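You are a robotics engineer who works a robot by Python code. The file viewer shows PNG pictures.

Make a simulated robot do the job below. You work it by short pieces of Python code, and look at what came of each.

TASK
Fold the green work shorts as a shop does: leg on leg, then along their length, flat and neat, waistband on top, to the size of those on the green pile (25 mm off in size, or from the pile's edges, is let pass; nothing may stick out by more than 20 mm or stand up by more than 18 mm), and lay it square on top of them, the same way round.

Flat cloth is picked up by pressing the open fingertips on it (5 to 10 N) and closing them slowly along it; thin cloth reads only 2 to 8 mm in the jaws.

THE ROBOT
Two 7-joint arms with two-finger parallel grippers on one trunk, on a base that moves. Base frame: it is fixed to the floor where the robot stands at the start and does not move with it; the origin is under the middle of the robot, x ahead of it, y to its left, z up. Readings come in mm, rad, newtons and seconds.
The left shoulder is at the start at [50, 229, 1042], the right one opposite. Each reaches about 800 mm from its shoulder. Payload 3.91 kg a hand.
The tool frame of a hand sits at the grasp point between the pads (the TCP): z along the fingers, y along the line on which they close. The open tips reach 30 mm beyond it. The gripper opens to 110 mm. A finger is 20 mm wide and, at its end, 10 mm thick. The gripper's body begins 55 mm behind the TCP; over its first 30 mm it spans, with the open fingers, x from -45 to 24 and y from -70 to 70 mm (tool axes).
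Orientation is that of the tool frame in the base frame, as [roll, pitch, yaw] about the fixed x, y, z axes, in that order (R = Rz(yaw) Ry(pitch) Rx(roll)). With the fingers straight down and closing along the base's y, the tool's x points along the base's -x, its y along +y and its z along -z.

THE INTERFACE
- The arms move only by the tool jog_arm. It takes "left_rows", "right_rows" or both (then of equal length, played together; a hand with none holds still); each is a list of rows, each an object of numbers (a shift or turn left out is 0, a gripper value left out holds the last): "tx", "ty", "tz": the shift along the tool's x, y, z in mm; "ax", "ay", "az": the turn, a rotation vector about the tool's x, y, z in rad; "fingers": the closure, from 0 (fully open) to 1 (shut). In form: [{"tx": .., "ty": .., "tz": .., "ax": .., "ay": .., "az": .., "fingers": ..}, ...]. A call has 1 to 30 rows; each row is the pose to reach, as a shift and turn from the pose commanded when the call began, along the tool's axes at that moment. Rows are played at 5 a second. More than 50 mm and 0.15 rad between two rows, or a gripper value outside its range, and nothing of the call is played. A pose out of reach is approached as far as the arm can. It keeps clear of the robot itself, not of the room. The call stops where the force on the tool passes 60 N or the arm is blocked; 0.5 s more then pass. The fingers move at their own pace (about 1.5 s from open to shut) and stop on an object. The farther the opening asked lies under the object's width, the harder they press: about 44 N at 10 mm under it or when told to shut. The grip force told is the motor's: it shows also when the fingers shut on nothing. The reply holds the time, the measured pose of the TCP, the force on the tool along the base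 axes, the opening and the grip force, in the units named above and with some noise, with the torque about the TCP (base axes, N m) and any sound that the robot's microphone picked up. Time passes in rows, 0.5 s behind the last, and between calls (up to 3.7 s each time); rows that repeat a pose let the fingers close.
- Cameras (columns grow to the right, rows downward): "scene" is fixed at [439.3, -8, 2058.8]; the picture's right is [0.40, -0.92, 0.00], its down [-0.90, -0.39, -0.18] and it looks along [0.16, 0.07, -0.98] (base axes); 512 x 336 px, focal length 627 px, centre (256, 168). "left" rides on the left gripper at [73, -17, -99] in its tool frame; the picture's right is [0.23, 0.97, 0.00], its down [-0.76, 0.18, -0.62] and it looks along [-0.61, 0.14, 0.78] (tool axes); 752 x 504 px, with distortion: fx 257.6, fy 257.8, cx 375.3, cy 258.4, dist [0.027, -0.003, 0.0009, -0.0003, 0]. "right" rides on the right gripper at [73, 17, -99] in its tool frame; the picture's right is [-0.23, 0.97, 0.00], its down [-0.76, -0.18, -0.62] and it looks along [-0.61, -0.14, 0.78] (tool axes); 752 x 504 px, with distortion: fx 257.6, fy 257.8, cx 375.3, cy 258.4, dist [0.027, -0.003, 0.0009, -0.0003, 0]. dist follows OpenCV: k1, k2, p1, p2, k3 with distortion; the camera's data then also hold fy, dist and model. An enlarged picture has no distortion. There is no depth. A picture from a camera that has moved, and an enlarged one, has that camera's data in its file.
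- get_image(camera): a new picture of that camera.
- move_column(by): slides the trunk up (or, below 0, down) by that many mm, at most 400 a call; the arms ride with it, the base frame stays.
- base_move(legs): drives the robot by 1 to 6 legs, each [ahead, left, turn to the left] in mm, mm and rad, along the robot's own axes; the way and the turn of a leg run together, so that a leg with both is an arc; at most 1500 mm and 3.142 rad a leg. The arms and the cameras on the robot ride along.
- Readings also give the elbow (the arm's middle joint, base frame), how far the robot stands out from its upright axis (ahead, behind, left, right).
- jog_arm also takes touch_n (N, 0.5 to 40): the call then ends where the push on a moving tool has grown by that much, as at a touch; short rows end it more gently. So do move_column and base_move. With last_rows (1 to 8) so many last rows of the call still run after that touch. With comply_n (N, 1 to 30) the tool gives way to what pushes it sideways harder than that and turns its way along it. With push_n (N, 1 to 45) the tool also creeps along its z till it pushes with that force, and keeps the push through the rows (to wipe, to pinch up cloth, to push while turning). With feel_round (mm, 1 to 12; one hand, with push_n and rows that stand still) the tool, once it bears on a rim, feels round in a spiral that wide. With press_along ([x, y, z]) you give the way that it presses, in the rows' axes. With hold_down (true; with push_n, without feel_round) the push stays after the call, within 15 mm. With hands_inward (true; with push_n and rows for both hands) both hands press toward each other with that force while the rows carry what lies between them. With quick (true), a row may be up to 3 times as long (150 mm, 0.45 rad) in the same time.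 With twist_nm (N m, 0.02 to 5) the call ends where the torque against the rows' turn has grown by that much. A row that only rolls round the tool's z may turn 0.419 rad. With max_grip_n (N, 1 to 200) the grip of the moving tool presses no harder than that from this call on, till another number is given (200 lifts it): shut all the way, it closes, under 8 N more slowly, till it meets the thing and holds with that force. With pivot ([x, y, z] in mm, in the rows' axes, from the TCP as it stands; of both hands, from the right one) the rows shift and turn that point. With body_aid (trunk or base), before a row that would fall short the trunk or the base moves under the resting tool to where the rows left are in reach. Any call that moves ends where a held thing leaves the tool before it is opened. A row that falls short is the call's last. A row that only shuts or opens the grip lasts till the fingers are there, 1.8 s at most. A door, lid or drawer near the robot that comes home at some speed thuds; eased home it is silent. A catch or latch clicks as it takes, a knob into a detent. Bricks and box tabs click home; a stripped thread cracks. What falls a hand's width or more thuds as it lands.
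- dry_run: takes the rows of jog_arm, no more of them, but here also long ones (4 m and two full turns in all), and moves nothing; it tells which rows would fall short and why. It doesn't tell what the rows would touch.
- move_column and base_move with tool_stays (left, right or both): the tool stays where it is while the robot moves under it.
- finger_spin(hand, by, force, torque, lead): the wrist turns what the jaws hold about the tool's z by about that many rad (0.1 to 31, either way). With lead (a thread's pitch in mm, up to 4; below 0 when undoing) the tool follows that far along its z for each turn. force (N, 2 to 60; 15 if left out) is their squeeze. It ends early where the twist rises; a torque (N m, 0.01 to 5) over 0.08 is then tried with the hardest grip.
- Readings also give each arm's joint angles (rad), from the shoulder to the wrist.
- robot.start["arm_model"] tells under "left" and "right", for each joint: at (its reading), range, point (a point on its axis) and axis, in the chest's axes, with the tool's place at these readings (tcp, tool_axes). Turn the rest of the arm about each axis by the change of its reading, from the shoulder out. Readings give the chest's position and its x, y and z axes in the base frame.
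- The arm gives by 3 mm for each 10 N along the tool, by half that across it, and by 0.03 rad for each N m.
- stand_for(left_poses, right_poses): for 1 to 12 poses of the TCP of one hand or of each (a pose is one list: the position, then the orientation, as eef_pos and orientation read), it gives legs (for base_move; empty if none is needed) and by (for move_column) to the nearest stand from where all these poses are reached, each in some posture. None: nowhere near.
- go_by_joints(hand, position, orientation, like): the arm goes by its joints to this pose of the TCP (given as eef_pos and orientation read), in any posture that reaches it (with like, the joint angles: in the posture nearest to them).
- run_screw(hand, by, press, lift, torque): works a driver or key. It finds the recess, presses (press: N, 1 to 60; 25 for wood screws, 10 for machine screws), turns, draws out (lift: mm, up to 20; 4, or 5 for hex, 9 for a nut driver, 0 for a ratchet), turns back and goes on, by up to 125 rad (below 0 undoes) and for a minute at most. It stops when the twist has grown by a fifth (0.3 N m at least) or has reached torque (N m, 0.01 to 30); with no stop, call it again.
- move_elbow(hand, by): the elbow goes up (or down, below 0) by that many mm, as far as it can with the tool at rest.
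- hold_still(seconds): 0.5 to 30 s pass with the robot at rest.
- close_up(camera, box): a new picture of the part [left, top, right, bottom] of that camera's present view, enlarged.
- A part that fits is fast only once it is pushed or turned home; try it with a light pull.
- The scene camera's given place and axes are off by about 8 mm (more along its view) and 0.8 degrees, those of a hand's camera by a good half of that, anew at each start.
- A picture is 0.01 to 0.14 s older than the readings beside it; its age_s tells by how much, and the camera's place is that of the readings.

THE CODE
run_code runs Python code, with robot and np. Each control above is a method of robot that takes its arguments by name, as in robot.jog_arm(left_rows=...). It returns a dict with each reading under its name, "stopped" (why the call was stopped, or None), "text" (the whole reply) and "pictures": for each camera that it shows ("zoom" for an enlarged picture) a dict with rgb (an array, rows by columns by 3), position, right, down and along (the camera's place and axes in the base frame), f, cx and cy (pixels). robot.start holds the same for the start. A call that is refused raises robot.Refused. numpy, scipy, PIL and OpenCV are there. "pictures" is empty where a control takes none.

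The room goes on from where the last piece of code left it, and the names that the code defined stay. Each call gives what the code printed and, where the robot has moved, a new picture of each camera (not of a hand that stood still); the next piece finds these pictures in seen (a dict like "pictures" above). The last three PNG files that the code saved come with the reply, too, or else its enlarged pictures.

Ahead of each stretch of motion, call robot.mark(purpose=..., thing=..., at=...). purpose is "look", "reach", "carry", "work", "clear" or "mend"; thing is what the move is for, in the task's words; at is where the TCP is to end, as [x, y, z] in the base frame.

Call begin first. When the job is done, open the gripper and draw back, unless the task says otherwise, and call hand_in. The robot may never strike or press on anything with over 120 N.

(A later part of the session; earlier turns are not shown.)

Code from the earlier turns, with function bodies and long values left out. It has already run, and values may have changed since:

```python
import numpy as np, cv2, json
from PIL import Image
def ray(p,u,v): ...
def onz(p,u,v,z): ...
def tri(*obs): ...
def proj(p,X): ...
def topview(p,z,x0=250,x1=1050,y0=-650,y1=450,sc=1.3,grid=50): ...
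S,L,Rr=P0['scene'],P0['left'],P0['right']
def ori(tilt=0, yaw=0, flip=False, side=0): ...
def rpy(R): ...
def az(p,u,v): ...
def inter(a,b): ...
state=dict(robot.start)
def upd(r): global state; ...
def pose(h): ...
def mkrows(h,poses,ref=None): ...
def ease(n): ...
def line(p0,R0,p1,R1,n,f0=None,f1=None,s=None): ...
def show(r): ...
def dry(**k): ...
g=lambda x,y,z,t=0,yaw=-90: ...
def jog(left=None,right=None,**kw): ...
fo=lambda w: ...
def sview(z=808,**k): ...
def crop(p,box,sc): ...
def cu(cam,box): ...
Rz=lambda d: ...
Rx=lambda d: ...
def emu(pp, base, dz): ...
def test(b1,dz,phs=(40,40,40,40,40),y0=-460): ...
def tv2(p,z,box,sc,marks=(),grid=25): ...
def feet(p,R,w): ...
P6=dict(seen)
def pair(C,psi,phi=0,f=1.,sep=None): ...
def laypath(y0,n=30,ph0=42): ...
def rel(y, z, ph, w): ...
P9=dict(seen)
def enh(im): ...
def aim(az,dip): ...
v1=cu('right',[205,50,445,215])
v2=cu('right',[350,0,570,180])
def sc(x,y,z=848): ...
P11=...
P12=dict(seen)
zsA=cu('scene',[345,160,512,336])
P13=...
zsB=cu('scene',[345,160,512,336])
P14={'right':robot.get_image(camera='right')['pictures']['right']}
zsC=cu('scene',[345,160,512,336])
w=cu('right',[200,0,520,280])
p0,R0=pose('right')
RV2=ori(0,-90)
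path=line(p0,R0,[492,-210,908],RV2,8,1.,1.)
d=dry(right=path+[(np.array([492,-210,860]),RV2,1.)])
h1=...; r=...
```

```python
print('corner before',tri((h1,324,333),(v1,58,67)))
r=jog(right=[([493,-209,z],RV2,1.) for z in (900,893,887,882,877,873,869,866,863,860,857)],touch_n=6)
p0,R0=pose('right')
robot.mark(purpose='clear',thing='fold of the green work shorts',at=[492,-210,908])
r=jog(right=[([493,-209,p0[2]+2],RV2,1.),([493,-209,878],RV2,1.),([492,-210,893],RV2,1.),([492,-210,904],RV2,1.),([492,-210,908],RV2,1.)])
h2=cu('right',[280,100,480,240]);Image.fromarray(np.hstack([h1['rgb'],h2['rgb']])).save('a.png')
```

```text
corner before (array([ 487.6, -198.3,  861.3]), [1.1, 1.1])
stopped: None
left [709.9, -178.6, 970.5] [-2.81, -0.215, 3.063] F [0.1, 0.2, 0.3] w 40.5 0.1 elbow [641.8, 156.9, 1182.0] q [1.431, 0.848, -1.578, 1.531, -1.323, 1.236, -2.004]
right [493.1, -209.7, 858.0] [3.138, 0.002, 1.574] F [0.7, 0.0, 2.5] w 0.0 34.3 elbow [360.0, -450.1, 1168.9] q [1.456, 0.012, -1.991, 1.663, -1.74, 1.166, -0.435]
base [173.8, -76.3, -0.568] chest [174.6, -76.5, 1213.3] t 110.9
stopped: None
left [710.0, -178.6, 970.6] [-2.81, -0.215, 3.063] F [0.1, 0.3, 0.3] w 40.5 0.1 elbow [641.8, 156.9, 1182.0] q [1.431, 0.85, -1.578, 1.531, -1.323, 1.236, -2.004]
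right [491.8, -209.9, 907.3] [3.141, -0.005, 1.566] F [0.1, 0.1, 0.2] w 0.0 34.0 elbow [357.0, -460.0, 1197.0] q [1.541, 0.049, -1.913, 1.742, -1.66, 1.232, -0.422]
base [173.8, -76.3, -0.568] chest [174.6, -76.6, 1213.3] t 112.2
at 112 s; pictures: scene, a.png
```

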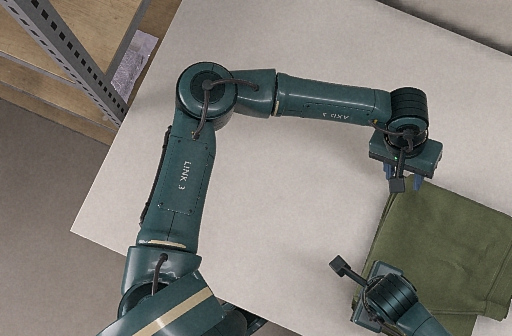

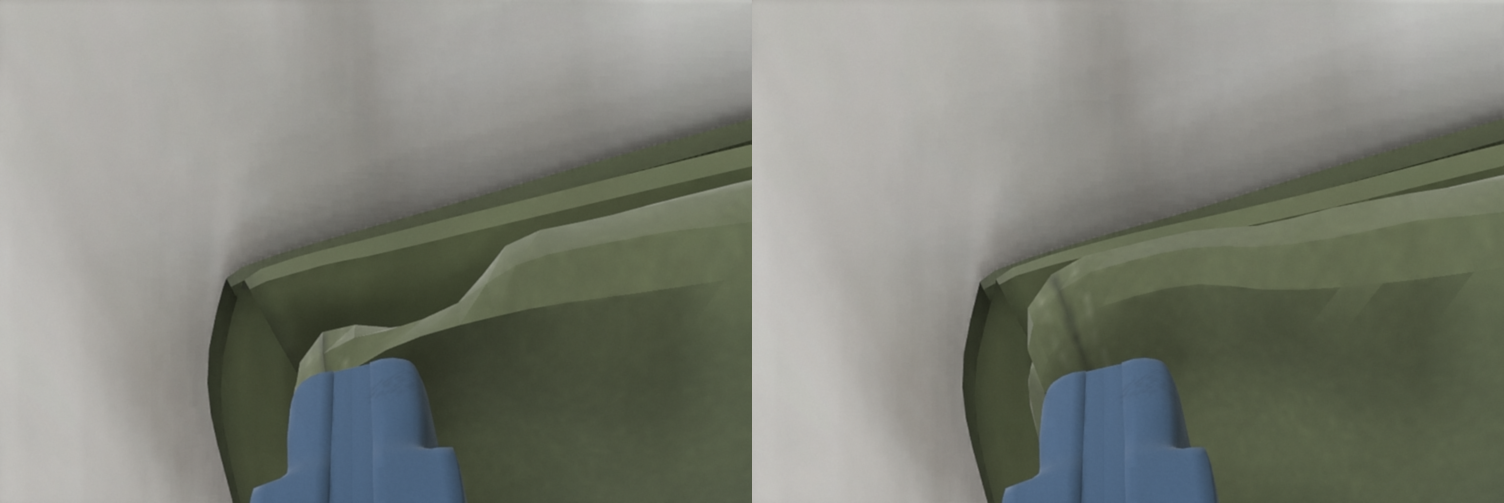

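```python
robot.mark(purpose='work',thing='folded green work shorts (pat fold and waistband corner flat)',at=[695,-209,865])
RL2=ori(0,-90)   # camera toward +y would pass the joint's end; use the other way round
RL2=ori(0,90)
n=14
Lp=line(*pose('left'),[695,-210,905],RL2,n,fo(40),fo(56))
RR3=ori(0,-110)
Rp=line(*pose('right'),[567,-445,905],RR3,n,1.,1.)
d=dry(left=Lp+[(np.array([695,-210,862]),RL2,fo(56))],right=Rp+[(np.array([563,-445,860]),RR3,1.)]);print(d)
if d.startswith('every'):
    r=jog(Lp,Rp)
    P16={c:robot.get_image(camera=c)['pictures'][c] for c in('left','right')}
    mkL=feet(np.array([695,-210,865.]),RL2,56);mkR=feet(np.array([567,-445,865.]),RR3,0)
    Image.fromarray(np.hstack([tv2(P16['left'],855,(560,780,-300,-150),3,mkL),tv2(P16['right'],855,(480,700,-500,-350),3,mkR)])).save('a.png')
```

```text
every row is in reach
stopped: None
left [695.1, -209.9, 904.6] [-3.141, -0.001, -1.574] F [0.2, 0.5, 0.1] w 55.4 0.1 elbow [647.9, 76.0, 1176.1] q [1.44, 0.585, -1.758, 1.47, -1.656, 1.302, -0.098]
right [566.7, -444.7, 905.3] [-3.136, 0.003, 1.22] F [0.0, 0.3, 0.5] w 0.0 33.8 elbow [296.9, -530.1, 1192.0] q [1.517, 0.346, -1.885, 1.29, -1.525, 1.244, -0.845]
base [173.8, -76.3, -0.568] chest [174.6, -76.4, 1214.6] t 115.5
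at 115 s; pictures: scene, right, left, a.png
```

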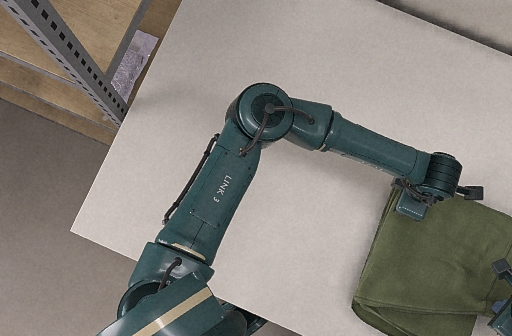

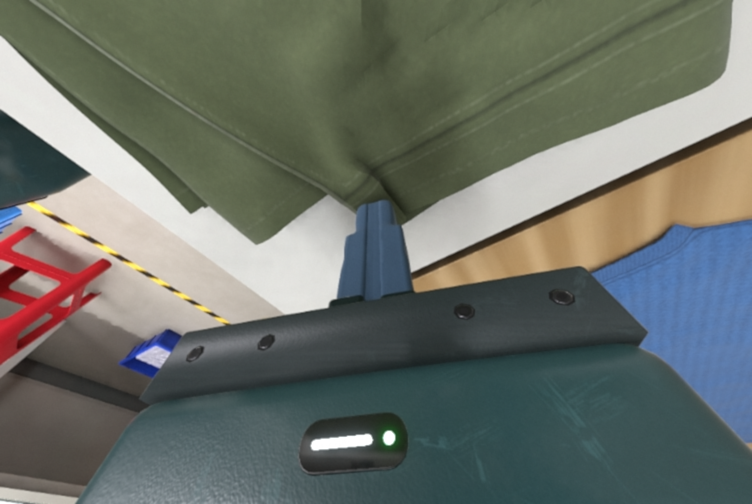

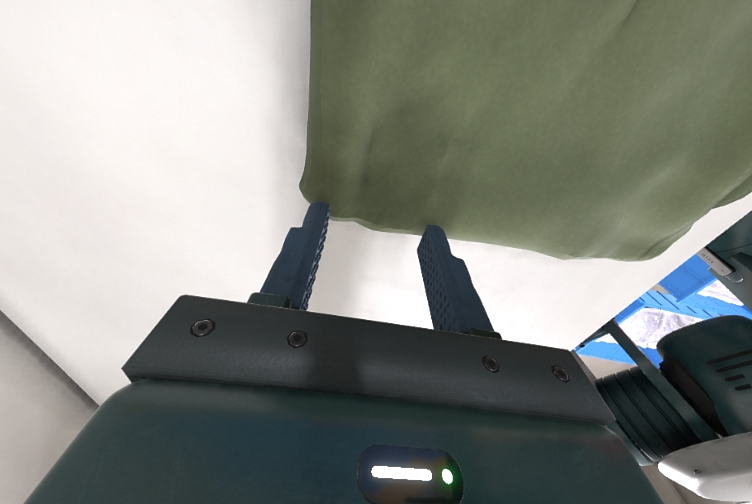

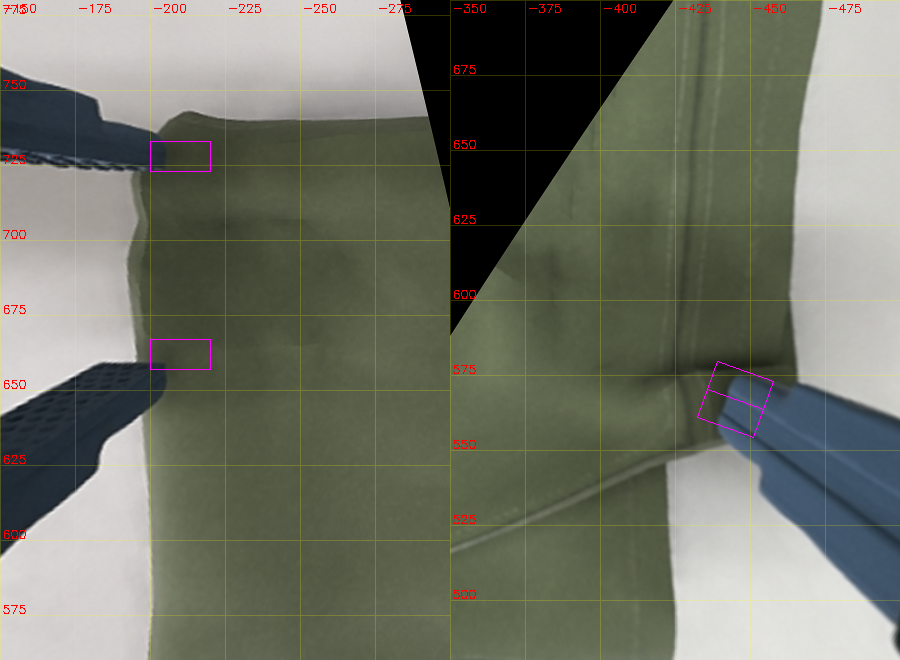

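```python
zsq=(896,889,884,879,875,871,868,865,863)
r=jog([([695,-209,z],RL2,fo(56)) for z in zsq],[([567-5*(896-z)/33,-442,z-1],RR3,1.) for z in zsq],touch_n=7)
```

```text
stopped: None
left [694.9, -209.2, 865.6] [3.142, -0.004, -1.564] F [0.1, 0.9, 4.7] w 55.4 0.1 elbow [644.0, 69.9, 1156.1] q [1.37, 0.559, -1.777, 1.412, -1.696, 1.234, -0.103]
right [562.5, -442.0, 863.3] [3.14, -0.004, 1.222] F [0.5, 0.7, 2.8] w 0.0 34.8 elbow [298.0, -526.2, 1169.0] q [1.44, 0.332, -1.908, 1.255, -1.573, 1.169, -0.845]
base [173.8, -76.3, -0.568] chest [174.1, -76.2, 1214.6] t 117.9
at 118 s; pictures: scene, right, left
```

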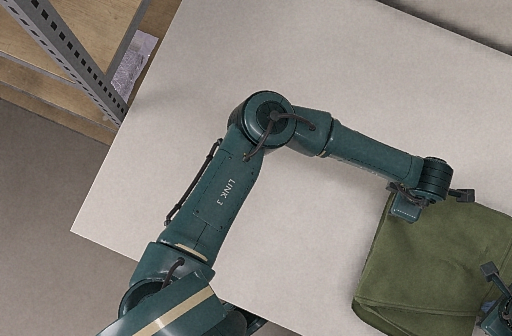

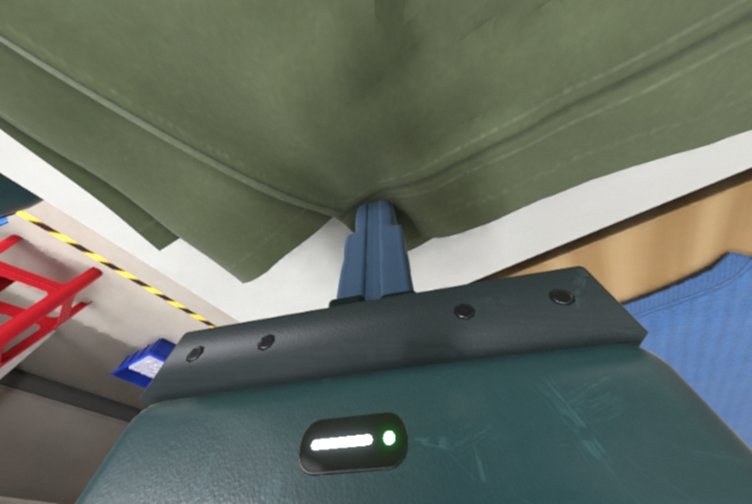

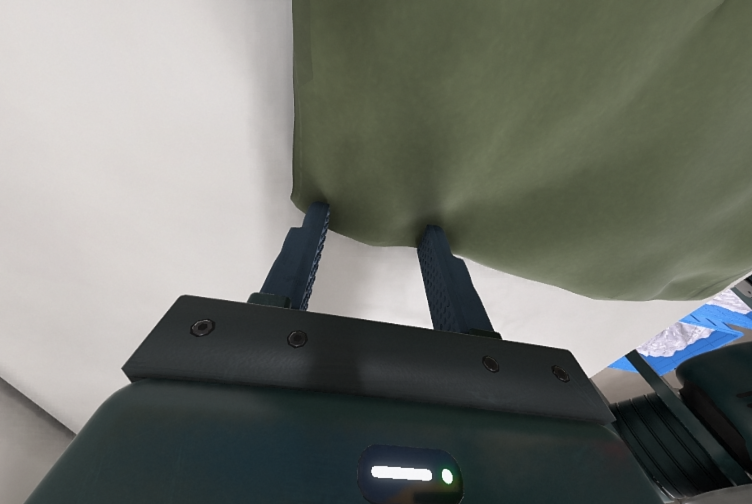

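```python
robot.mark(purpose='work',thing='folded green work shorts (pat fold and waistband loop flat)',at=[713,-450,861])
RR4=aim(10,60);tipR=np.array([727,-447,882.]);pR=tipR-30*RR4[:,2]
pl,_=pose('left');pr,Rr0=pose('right')
n=12
Lp=[(pl+[0,0,dz],RL2,fo(56)) for dz in(5,16,30)]+line(pl+[0,0,38],RL2,[583,-208,905],RL2,n,fo(56),fo(56))
Rp=[(pr+[0,0,dz],RR3,1.) for dz in(5,16,30)]+line(pr+[0,0,42],RR3,pR,RR4,n,1.,1.)
d=dry(left=Lp+[(np.array([583,-208,863]),RL2,fo(56))],right=Rp+[(pR-[0,0,46],RR4,1.)]);print(d)
if d.startswith('every'):
    r=jog(Lp,Rp)
    P17={c:robot.get_image(camera=c)['pictures'][c] for c in('left','right')}
    mkL=feet(np.array([583,-208,865.]),RL2,56);mkR=feet(pR-[0,0,46],RR4,0)
    Image.fromarray(np.hstack([tv2(P17['left'],852,(450,780,-300,-150),2.6,mkL),tv2(P17['right'],855,(450,780,-520,-330),2.6,mkR)])).save('a.png')
```

```text
every row is in reach
stopped: None
left [583.3, -207.8, 902.6] [3.14, 0.005, -1.572] F [0.3, 0.5, 0.1] w 55.4 0.0 elbow [648.1, 73.0, 1177.1] q [1.436, 0.572, -1.81, 1.826, -1.761, 1.306, 0.29]
right [712.3, -449.0, 906.9] [3.14, -0.522, 0.182] F [-0.1, -0.2, 2.2] w 0.0 34.8 elbow [330.9, -486.0, 1154.1] q [1.375, 0.168, -1.742, 0.859, -1.562, 0.771, -0.052]
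base [173.8, -76.3, -0.568] chest [174.7, -76.6, 1217.6] t 121.3
at 121 s; pictures: scene, right, left, a.png
```

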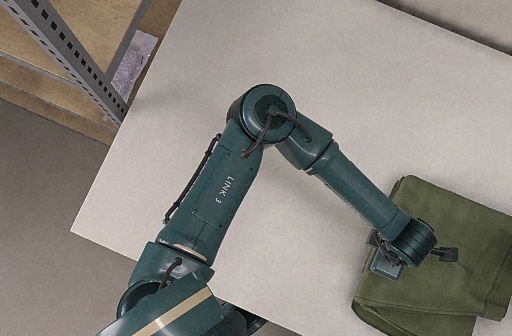

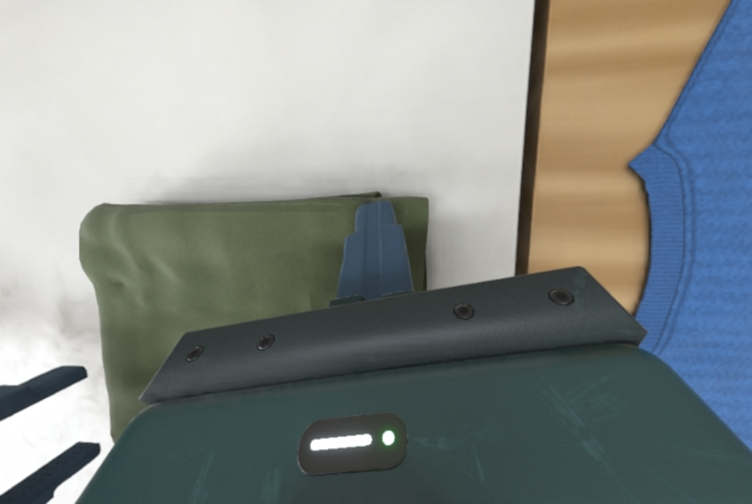

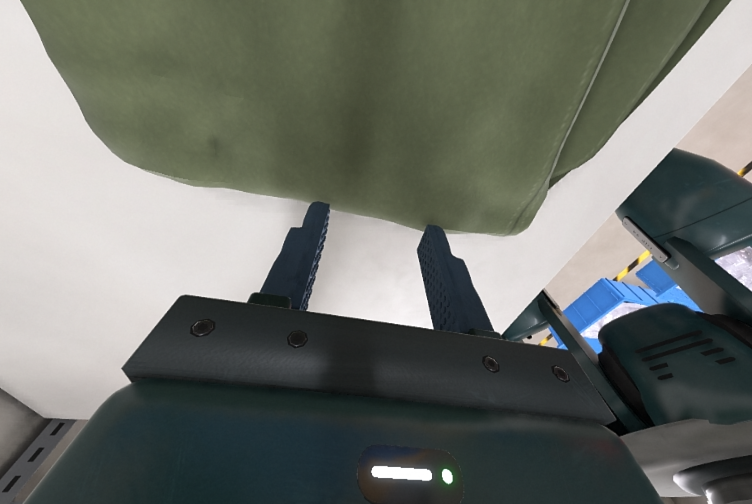

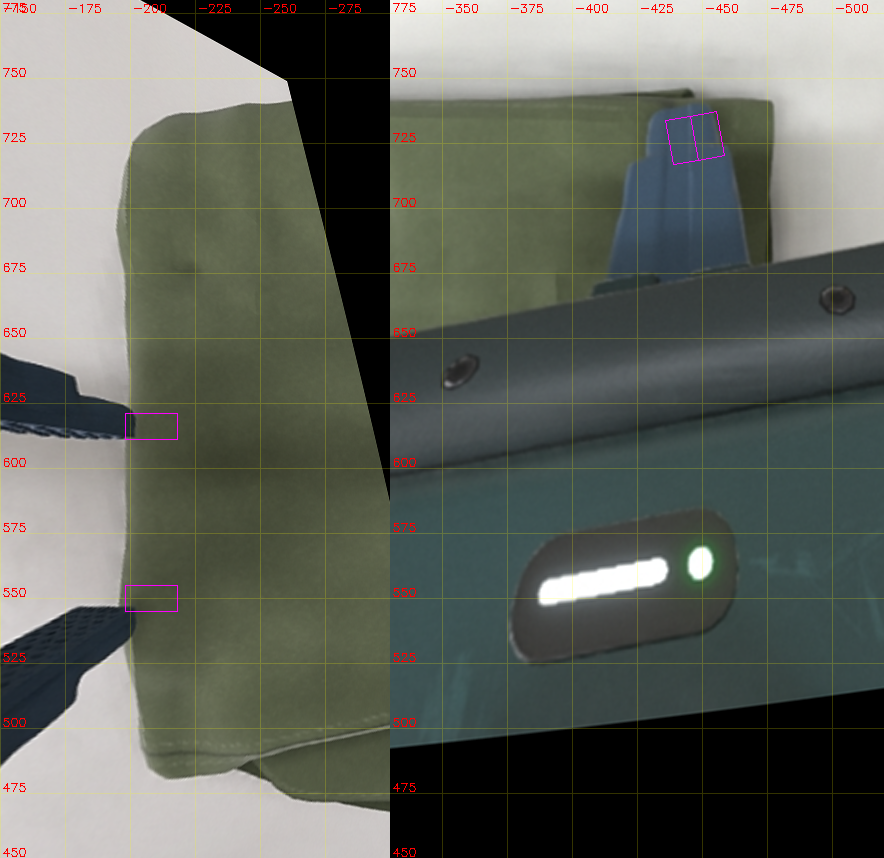

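```python
zsq=(896,889,884,879,875,871,868,866,864)
r=jog([([583,-208,z],RL2,fo(56)) for z in zsq],[(np.array([724,-447-8*min(1,(902-z)/18),z-26.])-30*RR4[:,2],RR4,1.) for z in zsq],touch_n=7)
pl,_=pose('left');pr,_=pose('right')
robot.mark(purpose='clear',thing='folded green work shorts',at=[590,-20,935])
RLe=aim(-80,28);Le=np.array([590,-20,915.])
RRe=aim(56,25);Re=np.array([455,-568,895.])
n=20;s=ease(n)
Lp=[(pl+[0,0,dz],RL2,fo(56)) for dz in(5,16,30)]+[(p+np.array([0,0,25])*np.sin(np.pi*t),R,f) for (p,R,f),t in zip(line(pl+[0,0,38],RL2,Le,RLe,n,fo(56),0),s)]
Rp=[(pr+[0,0,dz],RR4,1.) for dz in(5,16,30)]+[(p+np.array([0,0,35])*np.sin(np.pi*t),R,f) for (p,R,f),t in zip(line(pr+[0,0,44],RR4,Re,RRe,n,1.,0),s)]
d=dry(left=Lp,right=Rp);print(d)
print('left wrist',Le-190*RLe[:,2],'cam',Le+RLe@[73,-17,-99])
```

```text
stopped: None
left [582.6, -208.6, 865.4] [-3.14, -0.004, -1.574] F [0.3, 0.6, 3.1] w 55.2 0.1 elbow [644.2, 68.0, 1157.0] q [1.367, 0.55, -1.841, 1.773, -1.833, 1.241, 0.286]
right [709.4, -457.5, 864.4] [3.14, -0.522, 0.173] F [-0.1, -0.1, 3.0] w 0.0 34.7 elbow [332.9, -472.9, 1129.0] q [1.29, 0.127, -1.73, 0.737, -1.545, 0.717, -0.147]
base [173.8, -76.3, -0.568] chest [174.4, -76.6, 1217.6] t 123.9
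every row is in reach
left wrist [ 560.86877431  145.21139064 1004.19959693] cam [ 597.51400033   35.28508474 1025.93285899]
at 124 s; pictures: scene, right, left
```

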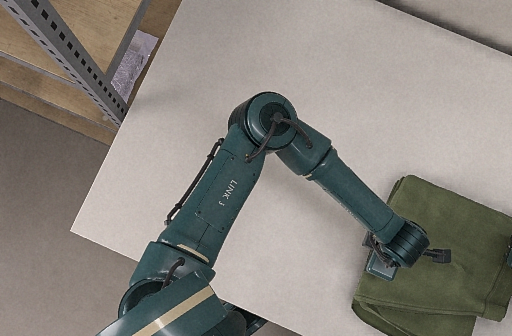

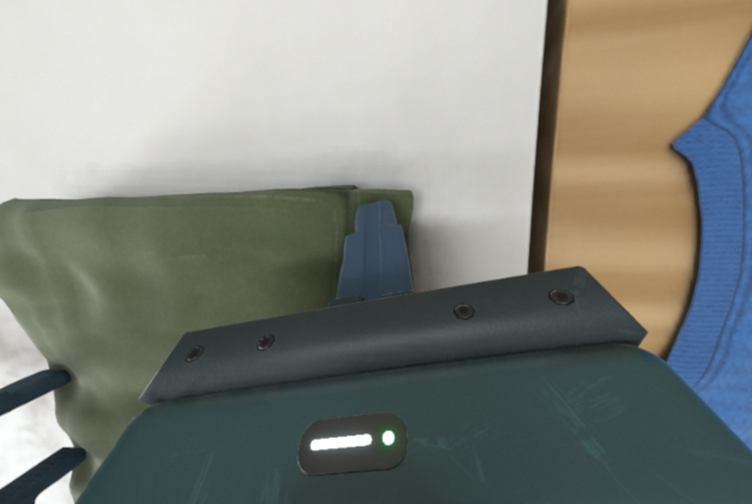

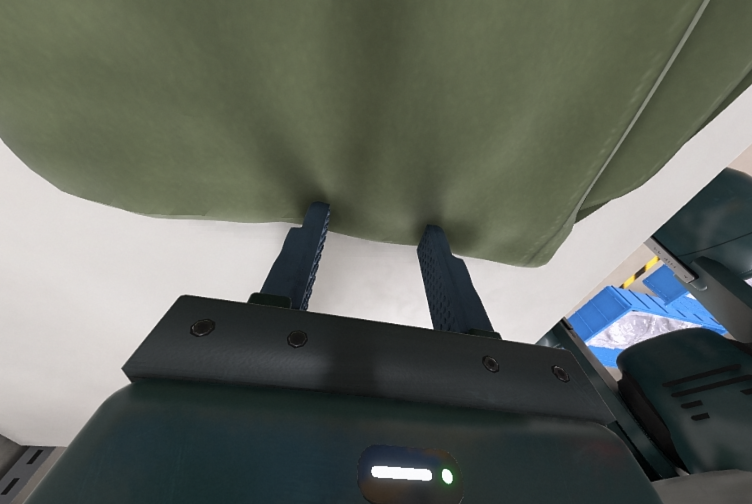

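```python
RLe=aim(-122,25);Le=np.array([785,-95,908.])
robot.mark(purpose='clear',thing='folded green work shorts',at=[785,-95,908])
Lp=[(pl+[0,0,dz],RL2,fo(56)) for dz in(5,16,30)]+[(p+np.array([0,0,30])*np.sin(np.pi*t),R,f) for (p,R,f),t in zip(line(pl+[0,0,40],RL2,Le,RLe,n,fo(56),0),s)]
sh=np.array(state['chest position'])+np.array(state['chest axes']).T@[50,229,0]
worst=1e9
for p,R,f in Lp:
    w=p-190*R[:,2];dd=w-sh;D=np.linalg.norm(dd);u_=dd/D;a_=(310**2-301**2+D*D)/(2*D);h_=np.sqrt(max(310**2-a_*a_,0))
    e1=np.cross([0,0,1],u_);e1/=np.linalg.norm(e1);e2=np.cross(u_,e1)
    E=np.array([sh+a_*u_+h_*(np.cos(t)*e1+np.sin(t)*e2) for t in np.linspace(-1.5,1.5,31)])
    worst=min(worst,(383-E[:,1]).min())
print('least elbow distance to the rack face, any posture',round(worst))
d=dry(left=Lp,right=Rp);print(d)
if d.startswith('every') and worst>110:
    r=jog(Lp,Rp)
```

```text
least elbow distance to the rack face, any posture 157
every row is in reach
stopped: None
left [784.9, -94.8, 906.7] [3.129, -1.131, -2.119] F [-0.2, 0.3, 0.9] w 108.5 0.1 elbow [618.2, 158.1, 1097.9] q [0.998, 0.794, -1.258, 0.721, -0.625, 1.501, -1.936]
right [455.2, -567.8, 894.0] [3.141, -1.138, 0.974] F [0.3, 0.6, 5.1] w 109.8 0.0 elbow [112.0, -573.8, 1079.8] q [0.833, 0.864, -1.11, 1.047, -0.71, 1.292, -1.82]
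base [173.8, -76.3, -0.568] chest [174.7, -76.9, 1217.6] t 129.1
at 129 s; pictures: scene, right, left
```

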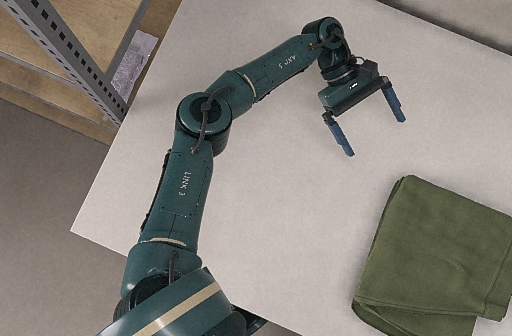

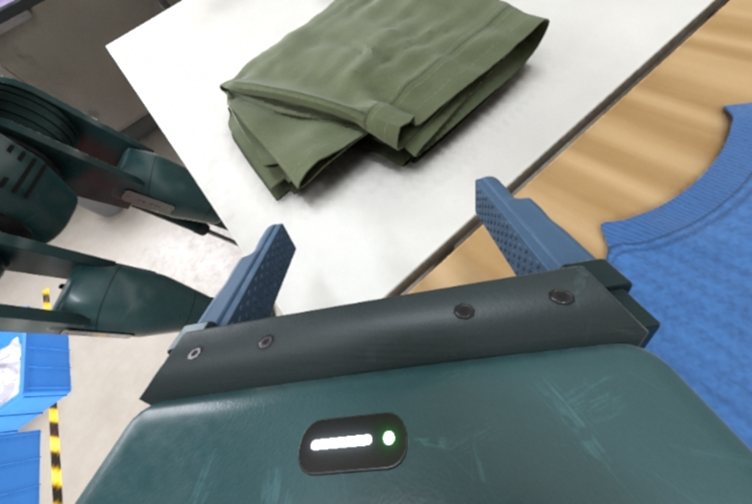

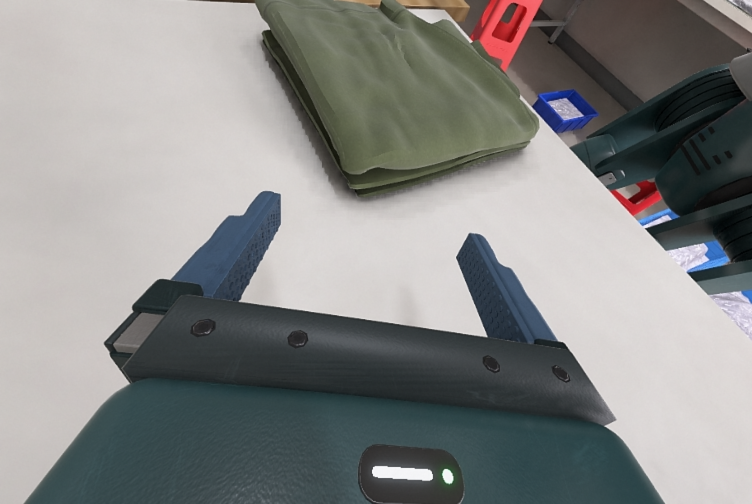

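```python
F1=cu('right',[205,50,445,215]);F2=cu('right',[350,0,570,180]);F3=cu('left',[245,0,555,205]);FS=cu('scene',[345,160,512,336])
Image.fromarray(np.vstack([np.hstack([v1['rgb'],F1['rgb']]),np.hstack([v2['rgb'],F2['rgb']])])).save('a.png')
Image.fromarray(F3['rgb']).resize((1504,1006),Image.LANCZOS).save('b.png')
Image.fromarray(np.hstack([tv2(S,826,(420,770,-490,-160),2.3),tv2(FS,846,(420,770,-490,-160),2.3)])).save('c.png')
```

```text
at 129 s; pictures: a.png, b.png, c.png
```

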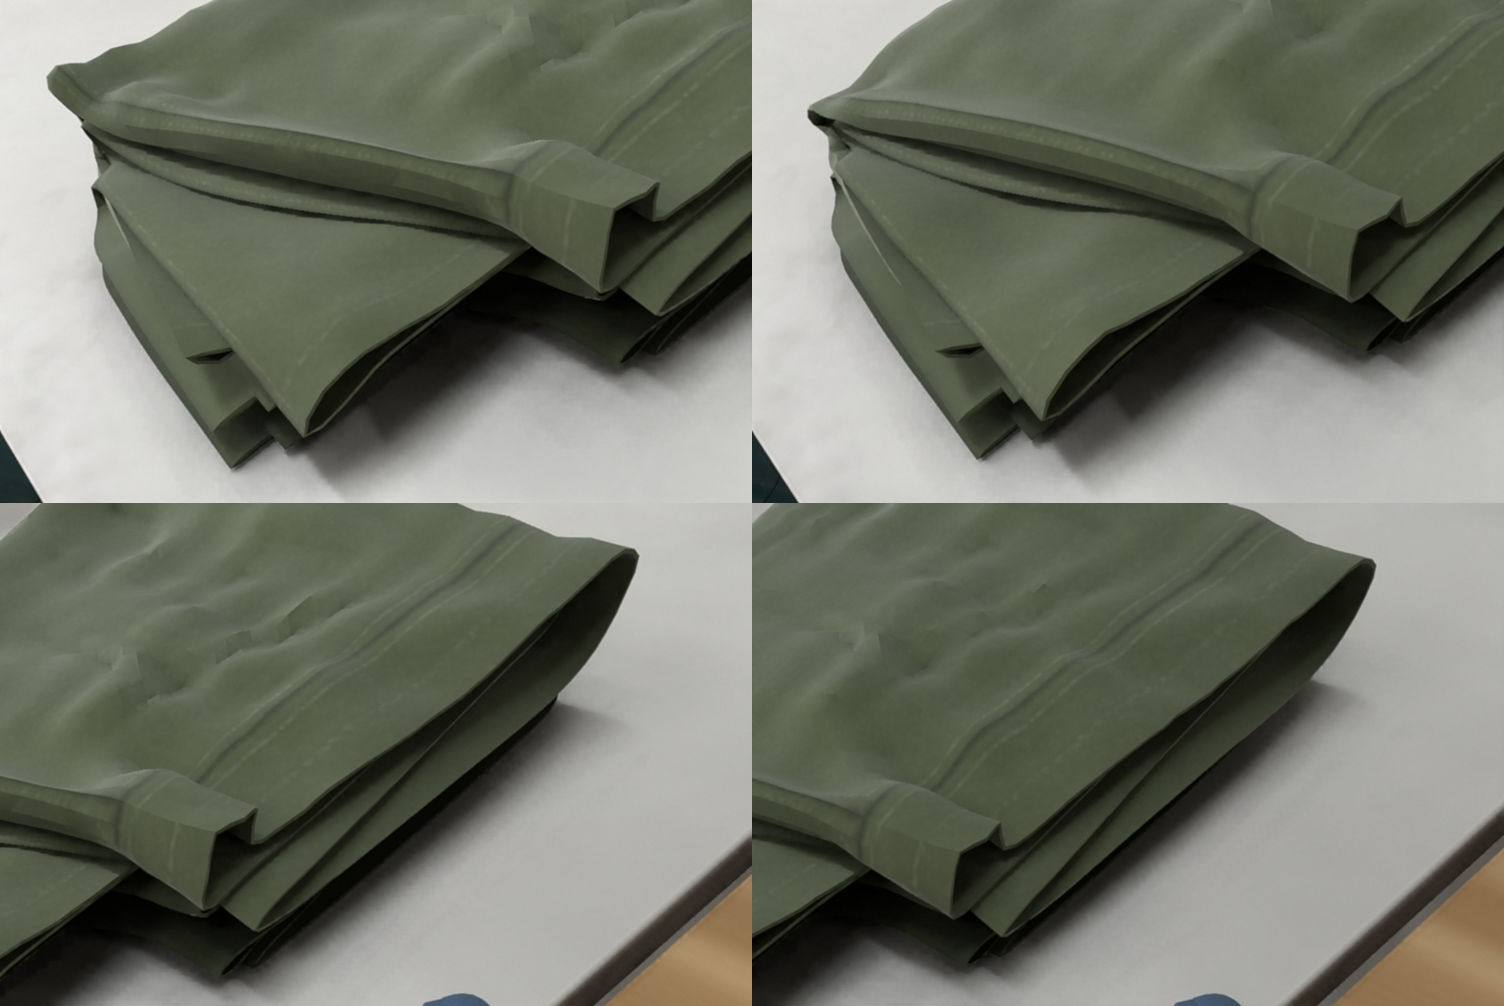

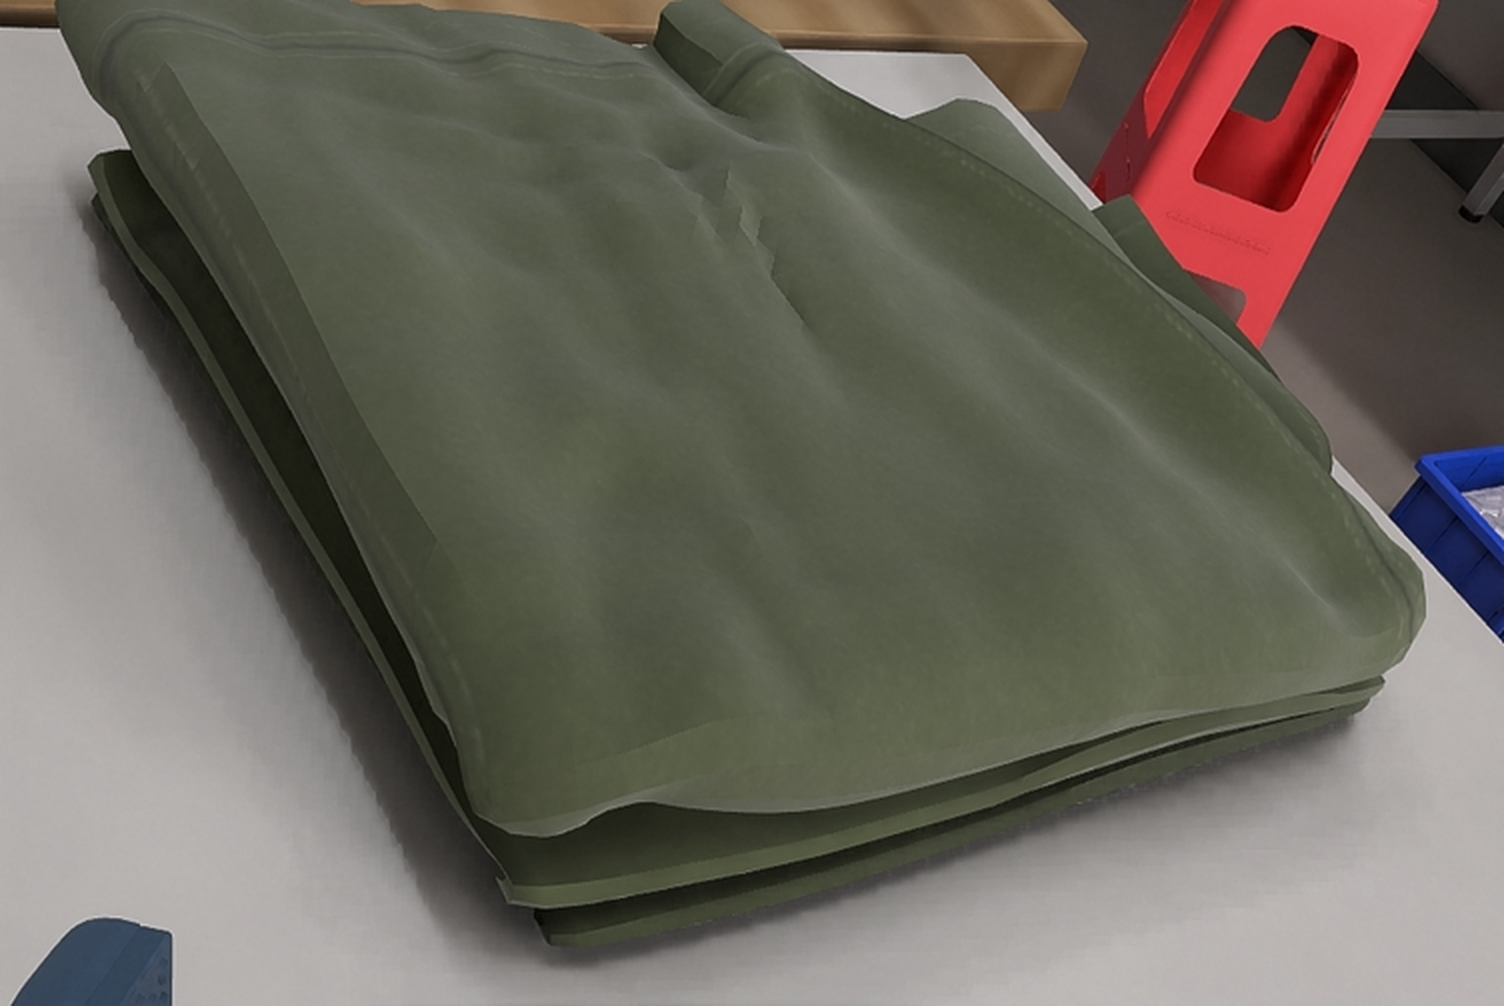

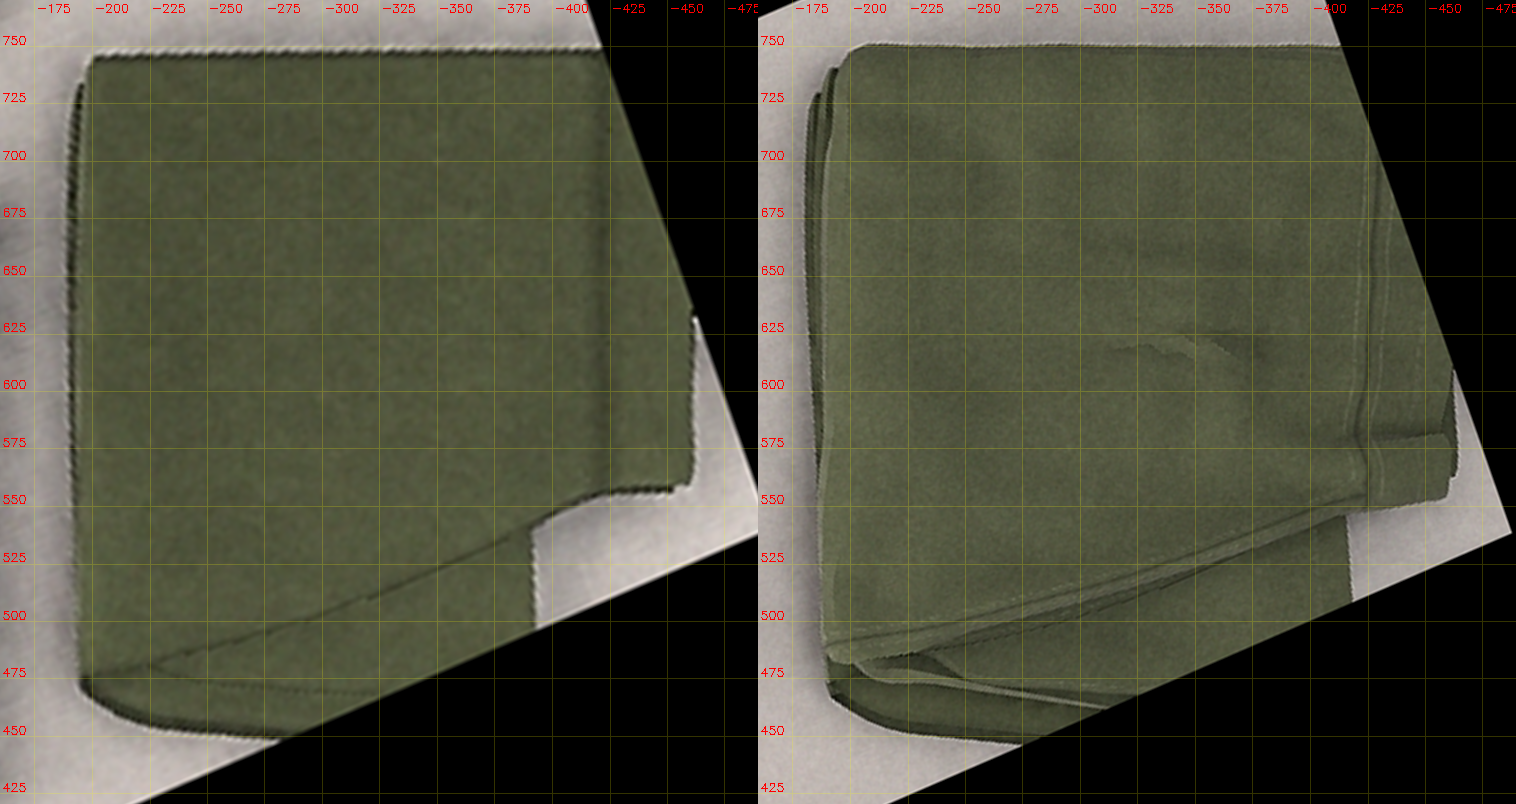

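```python
def fs(x,y,z=846): return tuple(proj(FS,[x,y,z]))
print('roll inner top at edge',tri((F1,647,194),(F3,335,2)),tri((F1,647,194),(FS,*fs(581,-458))))
print('roll outer top at edge',tri((F1,606,228),(FS,*fs(556,-460))))
print('roll at band line',tri((F1,499,193),(FS,*fs(555,-423))))
print('far loop top at edge',tri((F2,616,56),(P17['right'],428,203)))
print('far band line',tri((F2,498,16),(F3,66,12)))
print('top wrinkle',tri((F3,386,138),(FS,*fs(618,-318))))
print('fold near corner',tri((F1,58,112),(FS,*fs(484,-190))))
print('inner hem corner',tri((F1,293,418),(P16['right'],257,245)),'outer hem corner',tri((F1,187,351),(P16['right'],192,213)))
print('pile hem (upper leg)',tri((F1,268,403),(P6['left'],598,271)))
print('pile far fold corner',tri((F3,252,441),(P9['left'],386,228)),'my far fold corner',tri((F3,255,412),(FS,*fs(746,-199))))
print('under waist corner',onz(F1,645,318,825).round(),'far under edge',onz(F2,560,180,826).round())
```

```text
roll inner top at edge (array([ 576.8, -461.7,  847.7]), [1.2, 1.2]) (array([ 580.1, -457.9,  844.4]), [1.3, 1.3])
roll outer top at edge (array([ 557.7, -460.7,  846.9]), [1.9, 1.9])
roll at band line (array([ 553.1, -421.8,  847. ]), [2.0, 2.0])
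far loop top at edge (array([ 736.2, -474.9,  848.9]), [3.4, 3.4])
far band line (array([ 737.1, -425.4,  853.3]), [2.8, 2.8])
top wrinkle (array([ 620.4, -319.5,  855.4]), [5.2, 5.2])
fold near corner (array([ 481.2, -191.3,  835.9]), [3.3, 3.3])
inner hem corner (array([ 459.3, -430.6,  833.5]), [1.0, 1.0]) outer hem corner (array([ 448.8, -385. ,  840.1]), [0.9, 0.9])
pile hem (upper leg) (array([ 458.2, -402.5,  821.2]), [0.5, 0.5])
pile far fold corner (array([ 743.2, -199. ,  825.2]), [0.2, 0.2]) my far fold corner (array([ 745.8, -198.4,  843.1]), [1.4, 1.4])
under waist corner [ 557. -477.  825.] far under edge [ 707. -479.  826.]
at 129 s; pictures: none, as the robot has not moved
```

Request:
hand_in()

```text
Handed in.
```

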